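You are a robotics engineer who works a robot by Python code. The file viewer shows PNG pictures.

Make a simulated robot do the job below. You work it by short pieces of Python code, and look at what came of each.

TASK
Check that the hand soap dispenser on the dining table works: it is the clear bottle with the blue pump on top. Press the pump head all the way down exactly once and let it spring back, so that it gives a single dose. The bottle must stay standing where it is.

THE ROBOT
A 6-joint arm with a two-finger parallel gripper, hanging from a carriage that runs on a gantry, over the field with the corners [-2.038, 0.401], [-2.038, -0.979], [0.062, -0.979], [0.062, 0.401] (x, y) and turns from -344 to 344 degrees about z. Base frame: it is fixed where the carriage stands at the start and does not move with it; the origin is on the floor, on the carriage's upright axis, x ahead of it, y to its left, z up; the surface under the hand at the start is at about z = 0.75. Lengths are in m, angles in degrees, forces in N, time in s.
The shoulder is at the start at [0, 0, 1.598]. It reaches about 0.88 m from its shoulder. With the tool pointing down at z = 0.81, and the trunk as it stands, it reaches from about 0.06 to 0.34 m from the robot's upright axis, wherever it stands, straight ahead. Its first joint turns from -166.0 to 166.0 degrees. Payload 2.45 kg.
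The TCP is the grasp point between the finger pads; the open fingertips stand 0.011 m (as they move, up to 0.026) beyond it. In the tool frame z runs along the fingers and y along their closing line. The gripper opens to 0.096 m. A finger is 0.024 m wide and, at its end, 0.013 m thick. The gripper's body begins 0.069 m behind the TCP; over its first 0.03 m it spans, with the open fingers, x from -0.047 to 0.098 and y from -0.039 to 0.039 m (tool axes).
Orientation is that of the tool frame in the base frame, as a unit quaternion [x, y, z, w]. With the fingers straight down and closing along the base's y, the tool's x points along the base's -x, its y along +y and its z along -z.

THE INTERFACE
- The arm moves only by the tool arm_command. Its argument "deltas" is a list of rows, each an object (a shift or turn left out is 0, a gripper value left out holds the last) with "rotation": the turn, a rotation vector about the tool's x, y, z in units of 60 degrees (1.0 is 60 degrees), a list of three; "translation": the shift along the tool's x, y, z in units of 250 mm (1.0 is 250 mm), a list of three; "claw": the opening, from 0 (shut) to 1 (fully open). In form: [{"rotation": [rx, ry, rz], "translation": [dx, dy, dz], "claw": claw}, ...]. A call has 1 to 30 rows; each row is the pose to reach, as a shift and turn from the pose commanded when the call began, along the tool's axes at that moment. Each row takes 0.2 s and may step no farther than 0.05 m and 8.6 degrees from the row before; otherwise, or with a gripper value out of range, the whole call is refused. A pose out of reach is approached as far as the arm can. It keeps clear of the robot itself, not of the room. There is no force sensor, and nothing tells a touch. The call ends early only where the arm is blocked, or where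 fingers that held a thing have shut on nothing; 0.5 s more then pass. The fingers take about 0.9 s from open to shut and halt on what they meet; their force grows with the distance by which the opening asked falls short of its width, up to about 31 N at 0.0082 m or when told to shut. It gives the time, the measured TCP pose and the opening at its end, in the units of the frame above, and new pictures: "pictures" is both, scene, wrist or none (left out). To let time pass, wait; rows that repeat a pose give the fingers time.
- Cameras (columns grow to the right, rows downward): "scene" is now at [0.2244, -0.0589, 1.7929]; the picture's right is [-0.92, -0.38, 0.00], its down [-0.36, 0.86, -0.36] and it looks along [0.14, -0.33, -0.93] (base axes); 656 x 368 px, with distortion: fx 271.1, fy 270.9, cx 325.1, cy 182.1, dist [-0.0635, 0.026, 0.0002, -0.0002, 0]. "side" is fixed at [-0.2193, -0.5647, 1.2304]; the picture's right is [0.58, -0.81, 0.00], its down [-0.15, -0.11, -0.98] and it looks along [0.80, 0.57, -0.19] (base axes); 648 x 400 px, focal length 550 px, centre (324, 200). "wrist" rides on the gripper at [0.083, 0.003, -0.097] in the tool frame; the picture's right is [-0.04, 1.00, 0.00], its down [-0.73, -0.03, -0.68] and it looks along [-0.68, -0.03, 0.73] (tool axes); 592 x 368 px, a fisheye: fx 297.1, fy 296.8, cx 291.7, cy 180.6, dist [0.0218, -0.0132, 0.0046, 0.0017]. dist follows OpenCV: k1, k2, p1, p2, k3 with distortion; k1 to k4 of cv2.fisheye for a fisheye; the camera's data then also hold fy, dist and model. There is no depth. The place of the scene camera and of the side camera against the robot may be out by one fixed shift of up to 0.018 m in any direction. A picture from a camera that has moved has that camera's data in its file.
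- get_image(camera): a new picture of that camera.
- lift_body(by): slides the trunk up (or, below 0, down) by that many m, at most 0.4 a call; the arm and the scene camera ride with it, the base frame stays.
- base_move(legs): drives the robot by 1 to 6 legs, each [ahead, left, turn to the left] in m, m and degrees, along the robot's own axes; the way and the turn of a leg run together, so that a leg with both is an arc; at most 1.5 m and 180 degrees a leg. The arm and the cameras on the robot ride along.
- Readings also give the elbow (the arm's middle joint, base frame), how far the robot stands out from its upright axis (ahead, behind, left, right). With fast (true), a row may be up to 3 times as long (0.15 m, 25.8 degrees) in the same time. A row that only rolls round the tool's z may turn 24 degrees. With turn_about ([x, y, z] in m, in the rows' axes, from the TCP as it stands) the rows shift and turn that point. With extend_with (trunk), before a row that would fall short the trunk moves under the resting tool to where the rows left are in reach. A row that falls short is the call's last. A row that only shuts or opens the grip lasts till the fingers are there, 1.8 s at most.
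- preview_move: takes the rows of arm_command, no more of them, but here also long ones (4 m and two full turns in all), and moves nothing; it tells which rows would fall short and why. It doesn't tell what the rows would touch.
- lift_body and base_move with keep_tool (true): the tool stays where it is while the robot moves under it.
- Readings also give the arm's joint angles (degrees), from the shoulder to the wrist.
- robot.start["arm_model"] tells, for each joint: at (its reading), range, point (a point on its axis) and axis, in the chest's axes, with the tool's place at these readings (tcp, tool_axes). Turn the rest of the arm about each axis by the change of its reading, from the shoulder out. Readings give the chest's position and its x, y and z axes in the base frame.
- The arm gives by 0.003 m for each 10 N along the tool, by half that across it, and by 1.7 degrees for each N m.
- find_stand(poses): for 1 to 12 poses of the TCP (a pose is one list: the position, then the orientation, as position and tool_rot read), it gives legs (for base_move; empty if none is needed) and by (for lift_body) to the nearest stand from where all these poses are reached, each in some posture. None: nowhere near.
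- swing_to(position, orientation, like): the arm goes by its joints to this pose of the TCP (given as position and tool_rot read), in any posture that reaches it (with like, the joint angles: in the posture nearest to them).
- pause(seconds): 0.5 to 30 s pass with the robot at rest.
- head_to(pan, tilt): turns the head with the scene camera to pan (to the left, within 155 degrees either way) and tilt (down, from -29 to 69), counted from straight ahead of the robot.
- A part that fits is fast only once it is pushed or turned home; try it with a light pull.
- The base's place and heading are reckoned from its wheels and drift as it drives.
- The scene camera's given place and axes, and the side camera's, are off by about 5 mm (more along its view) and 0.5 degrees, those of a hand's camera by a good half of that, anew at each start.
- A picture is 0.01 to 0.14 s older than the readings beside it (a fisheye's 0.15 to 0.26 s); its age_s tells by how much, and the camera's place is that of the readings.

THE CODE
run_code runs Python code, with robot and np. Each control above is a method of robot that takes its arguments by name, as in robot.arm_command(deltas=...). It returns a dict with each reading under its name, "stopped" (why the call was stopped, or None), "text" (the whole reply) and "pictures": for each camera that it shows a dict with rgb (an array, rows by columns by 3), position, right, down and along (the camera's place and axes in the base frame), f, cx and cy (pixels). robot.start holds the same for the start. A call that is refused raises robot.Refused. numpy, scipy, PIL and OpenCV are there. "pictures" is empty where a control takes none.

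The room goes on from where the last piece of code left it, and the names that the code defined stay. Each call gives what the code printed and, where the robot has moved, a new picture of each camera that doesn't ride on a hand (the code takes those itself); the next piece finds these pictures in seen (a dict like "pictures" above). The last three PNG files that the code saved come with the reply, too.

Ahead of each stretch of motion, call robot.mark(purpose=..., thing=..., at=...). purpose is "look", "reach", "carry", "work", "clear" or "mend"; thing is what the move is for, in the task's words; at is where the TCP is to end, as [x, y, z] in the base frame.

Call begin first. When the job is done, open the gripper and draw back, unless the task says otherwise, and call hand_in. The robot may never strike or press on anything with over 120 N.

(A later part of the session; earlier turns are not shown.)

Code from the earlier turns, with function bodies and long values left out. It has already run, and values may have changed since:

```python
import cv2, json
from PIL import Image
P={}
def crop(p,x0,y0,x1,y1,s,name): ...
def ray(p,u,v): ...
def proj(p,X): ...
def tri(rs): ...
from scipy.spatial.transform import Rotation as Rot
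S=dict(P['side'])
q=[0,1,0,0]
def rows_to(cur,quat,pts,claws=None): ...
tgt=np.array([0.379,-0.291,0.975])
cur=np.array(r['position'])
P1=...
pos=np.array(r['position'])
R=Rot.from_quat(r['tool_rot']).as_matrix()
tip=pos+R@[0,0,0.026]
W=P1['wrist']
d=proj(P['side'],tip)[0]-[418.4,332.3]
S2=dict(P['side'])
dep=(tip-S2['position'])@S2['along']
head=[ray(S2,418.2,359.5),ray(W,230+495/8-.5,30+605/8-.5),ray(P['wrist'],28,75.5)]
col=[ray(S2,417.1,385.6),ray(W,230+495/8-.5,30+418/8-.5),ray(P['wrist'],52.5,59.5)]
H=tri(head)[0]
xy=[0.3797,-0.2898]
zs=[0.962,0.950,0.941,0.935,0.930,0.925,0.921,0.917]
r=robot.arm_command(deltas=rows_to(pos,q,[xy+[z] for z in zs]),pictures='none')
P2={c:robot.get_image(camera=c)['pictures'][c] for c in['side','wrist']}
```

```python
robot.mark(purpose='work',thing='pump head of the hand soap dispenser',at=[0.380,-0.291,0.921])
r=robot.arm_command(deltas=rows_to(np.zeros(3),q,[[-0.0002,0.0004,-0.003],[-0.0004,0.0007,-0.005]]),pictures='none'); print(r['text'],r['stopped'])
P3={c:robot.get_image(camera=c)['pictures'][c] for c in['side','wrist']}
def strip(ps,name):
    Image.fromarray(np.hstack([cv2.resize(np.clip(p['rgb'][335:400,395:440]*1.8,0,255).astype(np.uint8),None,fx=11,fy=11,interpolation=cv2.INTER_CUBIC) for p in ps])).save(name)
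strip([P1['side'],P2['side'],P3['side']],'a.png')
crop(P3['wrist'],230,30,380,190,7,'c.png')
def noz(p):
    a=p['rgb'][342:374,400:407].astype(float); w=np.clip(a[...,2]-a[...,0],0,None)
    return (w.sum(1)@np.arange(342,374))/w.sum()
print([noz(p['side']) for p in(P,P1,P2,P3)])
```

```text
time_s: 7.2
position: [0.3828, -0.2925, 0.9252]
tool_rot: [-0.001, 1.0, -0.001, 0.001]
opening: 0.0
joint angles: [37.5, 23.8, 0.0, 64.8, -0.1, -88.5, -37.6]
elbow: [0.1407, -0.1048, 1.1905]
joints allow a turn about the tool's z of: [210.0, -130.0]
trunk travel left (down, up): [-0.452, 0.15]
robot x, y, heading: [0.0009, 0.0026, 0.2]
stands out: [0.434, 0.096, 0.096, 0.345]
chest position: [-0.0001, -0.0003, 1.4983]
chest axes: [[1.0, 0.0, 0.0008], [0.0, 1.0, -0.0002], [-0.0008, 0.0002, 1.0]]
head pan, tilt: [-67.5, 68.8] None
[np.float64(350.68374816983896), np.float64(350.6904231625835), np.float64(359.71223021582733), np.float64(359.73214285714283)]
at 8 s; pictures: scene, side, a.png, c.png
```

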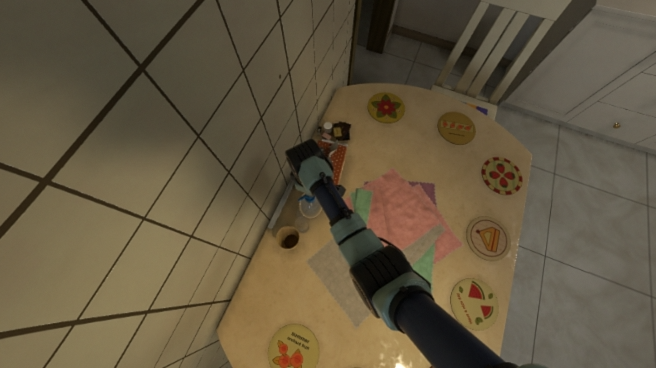

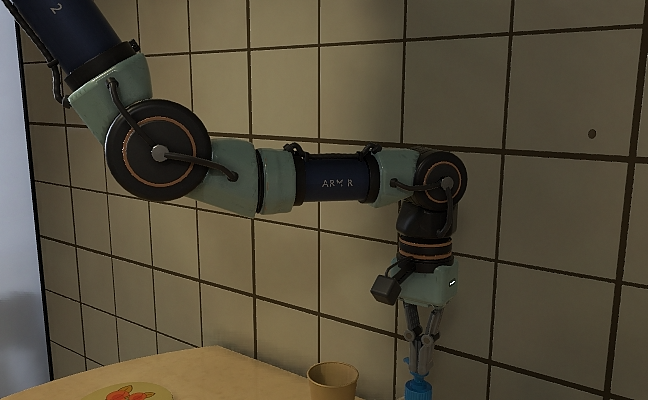

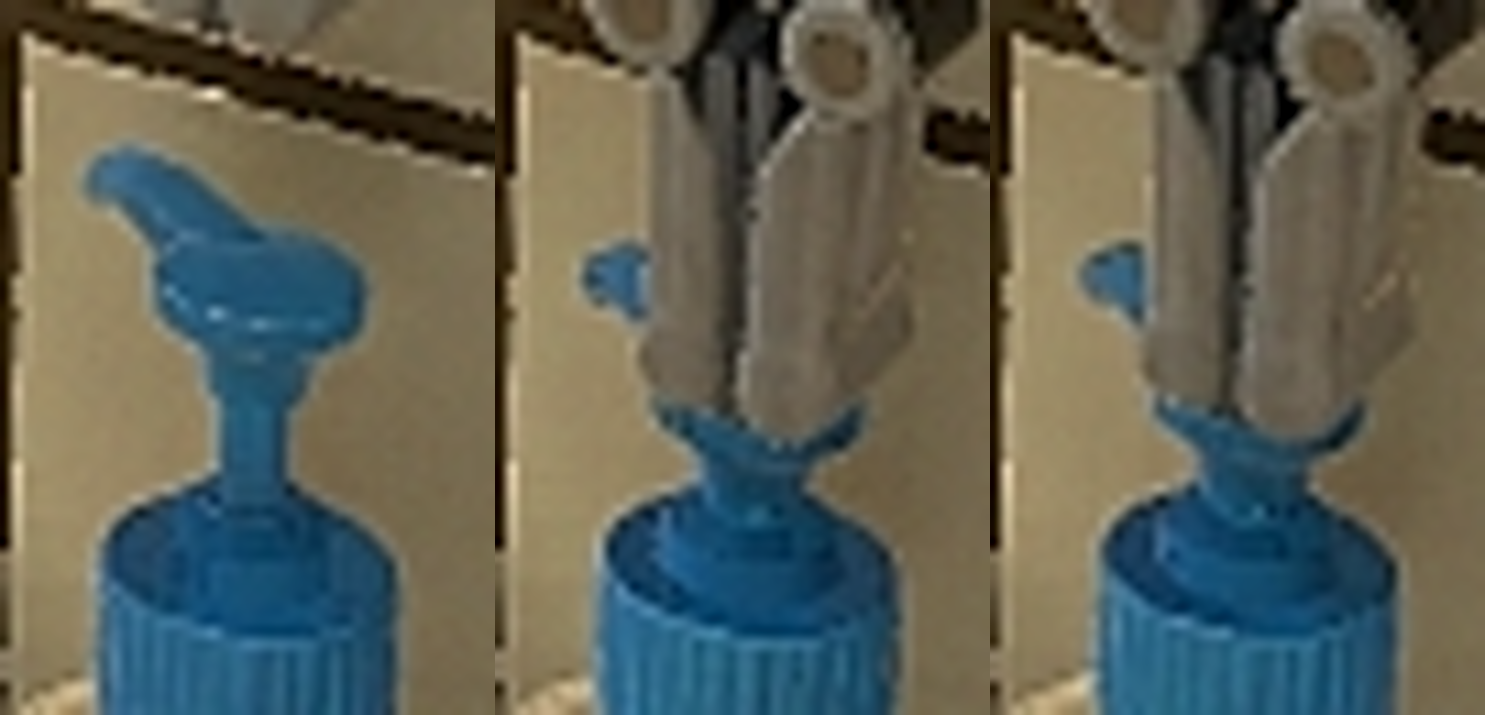

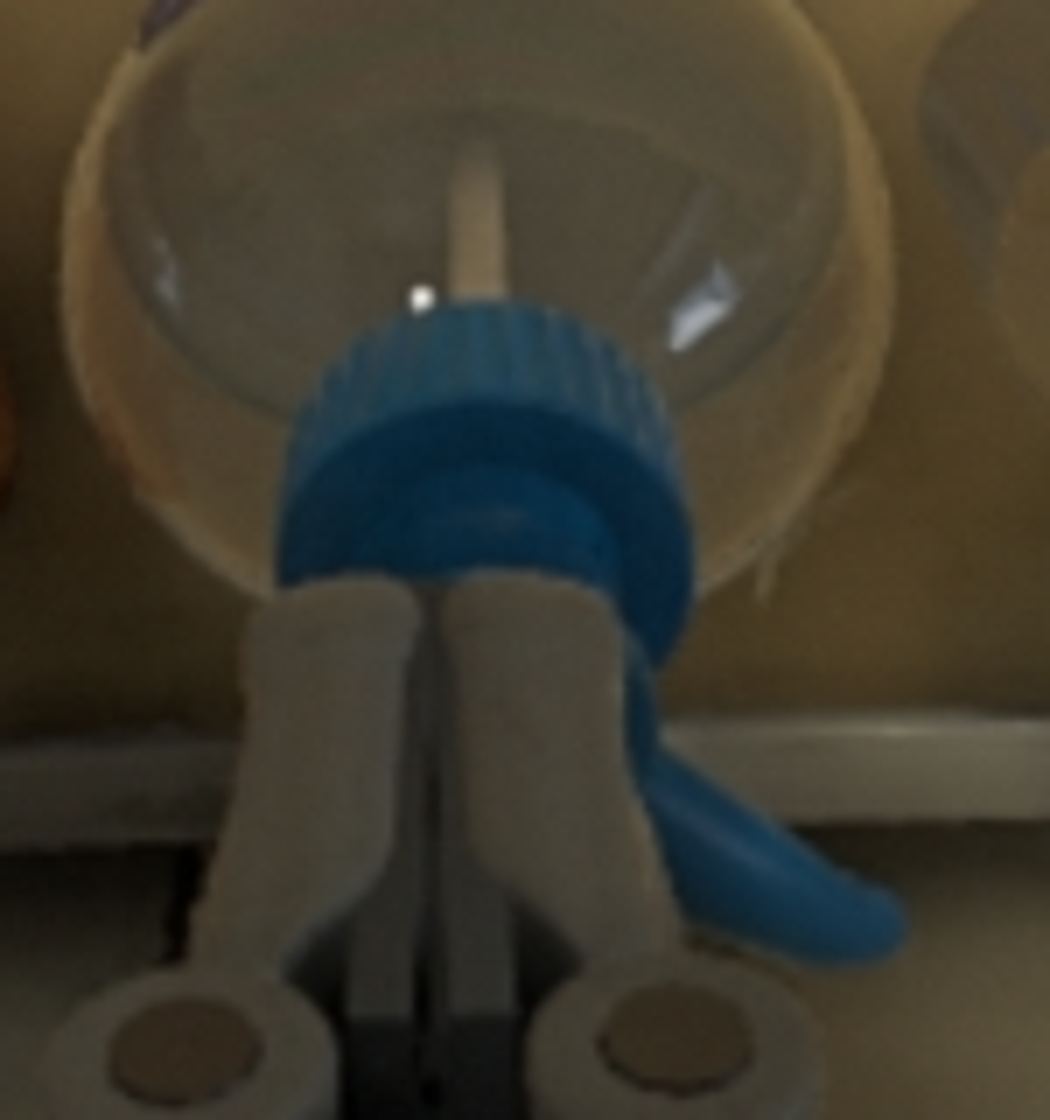

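```python
robot.mark(purpose='clear',thing='pump head of the hand soap dispenser',at=[0.380,-0.291,1.035])
dz=[0.008,0.017,0.027,0.042,0.064,0.088,0.107,0.118,0.122]
cl=[0,0,0,0,0.25,0.5,0.75,1,1]
r=robot.arm_command(deltas=rows_to(np.zeros(3),q,[[0,0,z] for z in dz],cl),pictures='none'); print(r['text'],r['stopped'])
P4={c:robot.get_image(camera=c)['pictures'][c] for c in['side','wrist']}
strip([P['side'],P3['side'],P4['side']],'a.png')
crop(P4['wrist'],0,0,592,368,2,'b.png')
print([noz(p['side']) for p in(P,P3,P4)])
```

```text
time_s: 9.7
position: [0.377, -0.2901, 1.0345]
tool_rot: [0.0, 1.0, 0.001, 0.002]
opening: 0.096
joint angles: [37.7, 24.2, 0.0, 85.1, 0.2, -109.2, -37.7]
elbow: [0.1376, -0.1081, 1.1922]
joints allow a turn about the tool's z of: [210.0, -130.0]
trunk travel left (down, up): [-0.452, 0.15]
robot x, y, heading: [0.0009, 0.0026, 0.2]
stands out: [0.43, 0.097, 0.097, 0.361]
chest position: [-0.0006, -0.0002, 1.498]
chest axes: [[1.0, 0.0, 0.0], [0.0, 1.0, 0.0], [0.0, 0.0, 1.0]]
head pan, tilt: [-67.5, 68.8] None
[np.float64(350.68374816983896), np.float64(359.73214285714283), np.float64(350.68631178707227)]
at 10 s; pictures: scene, side, a.png, b.png
```

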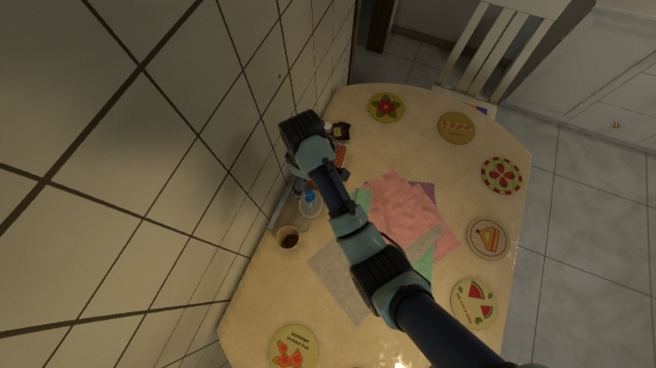

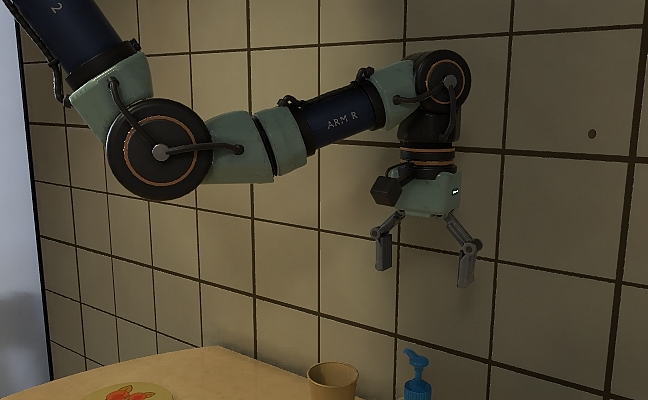

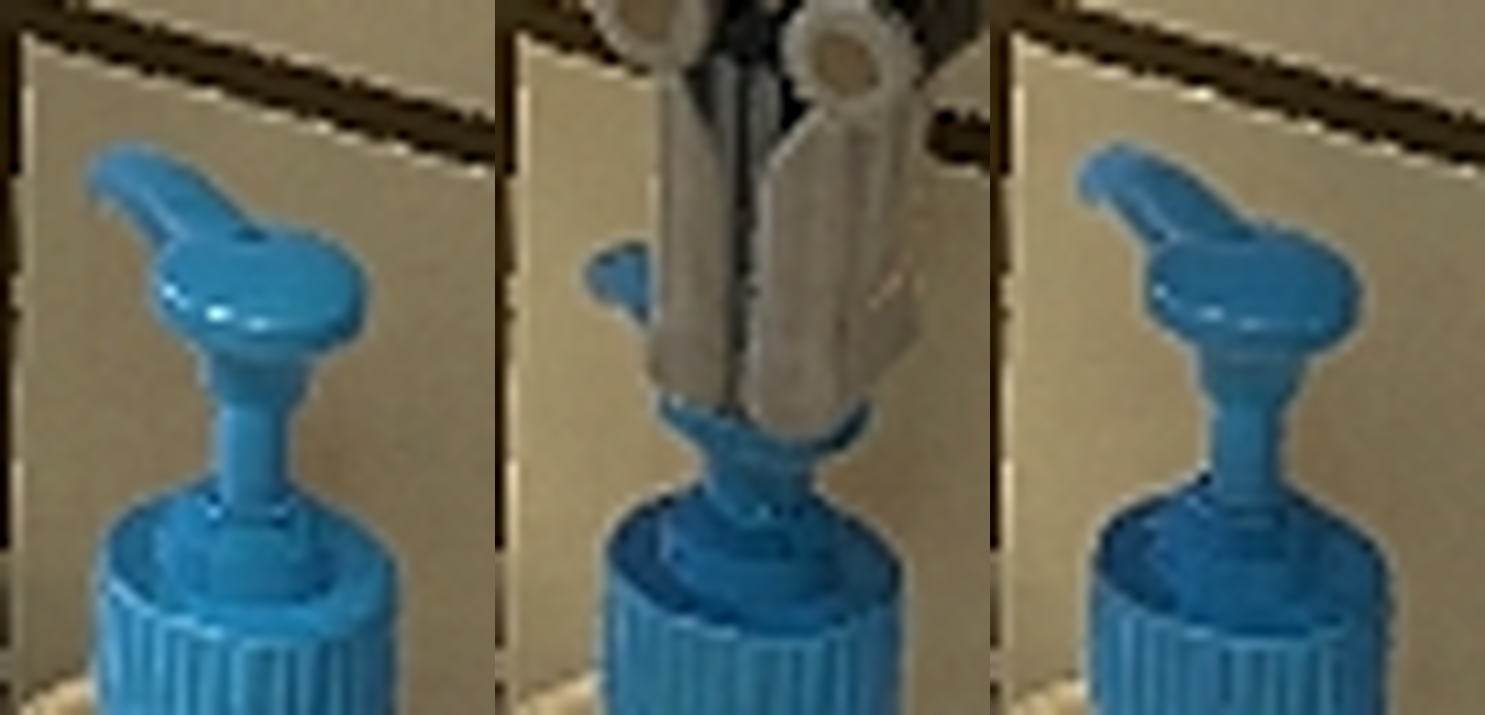

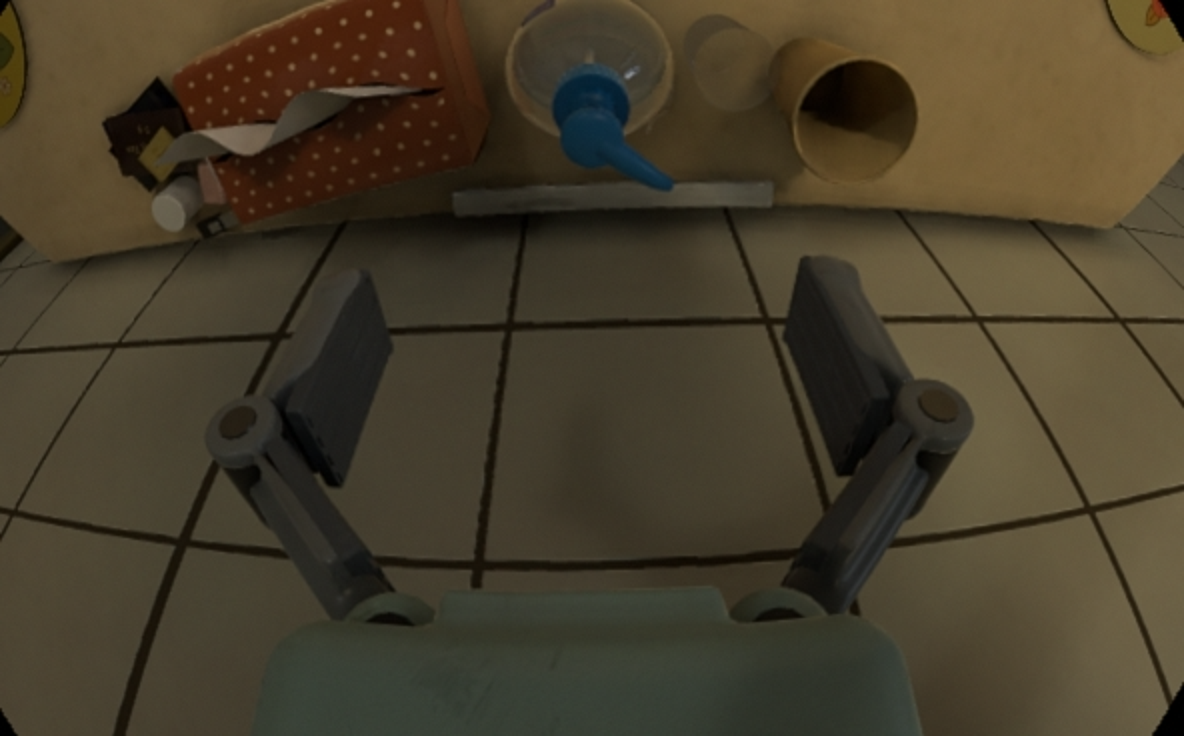

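Request:
hand_in()

```text
Handed in.
```

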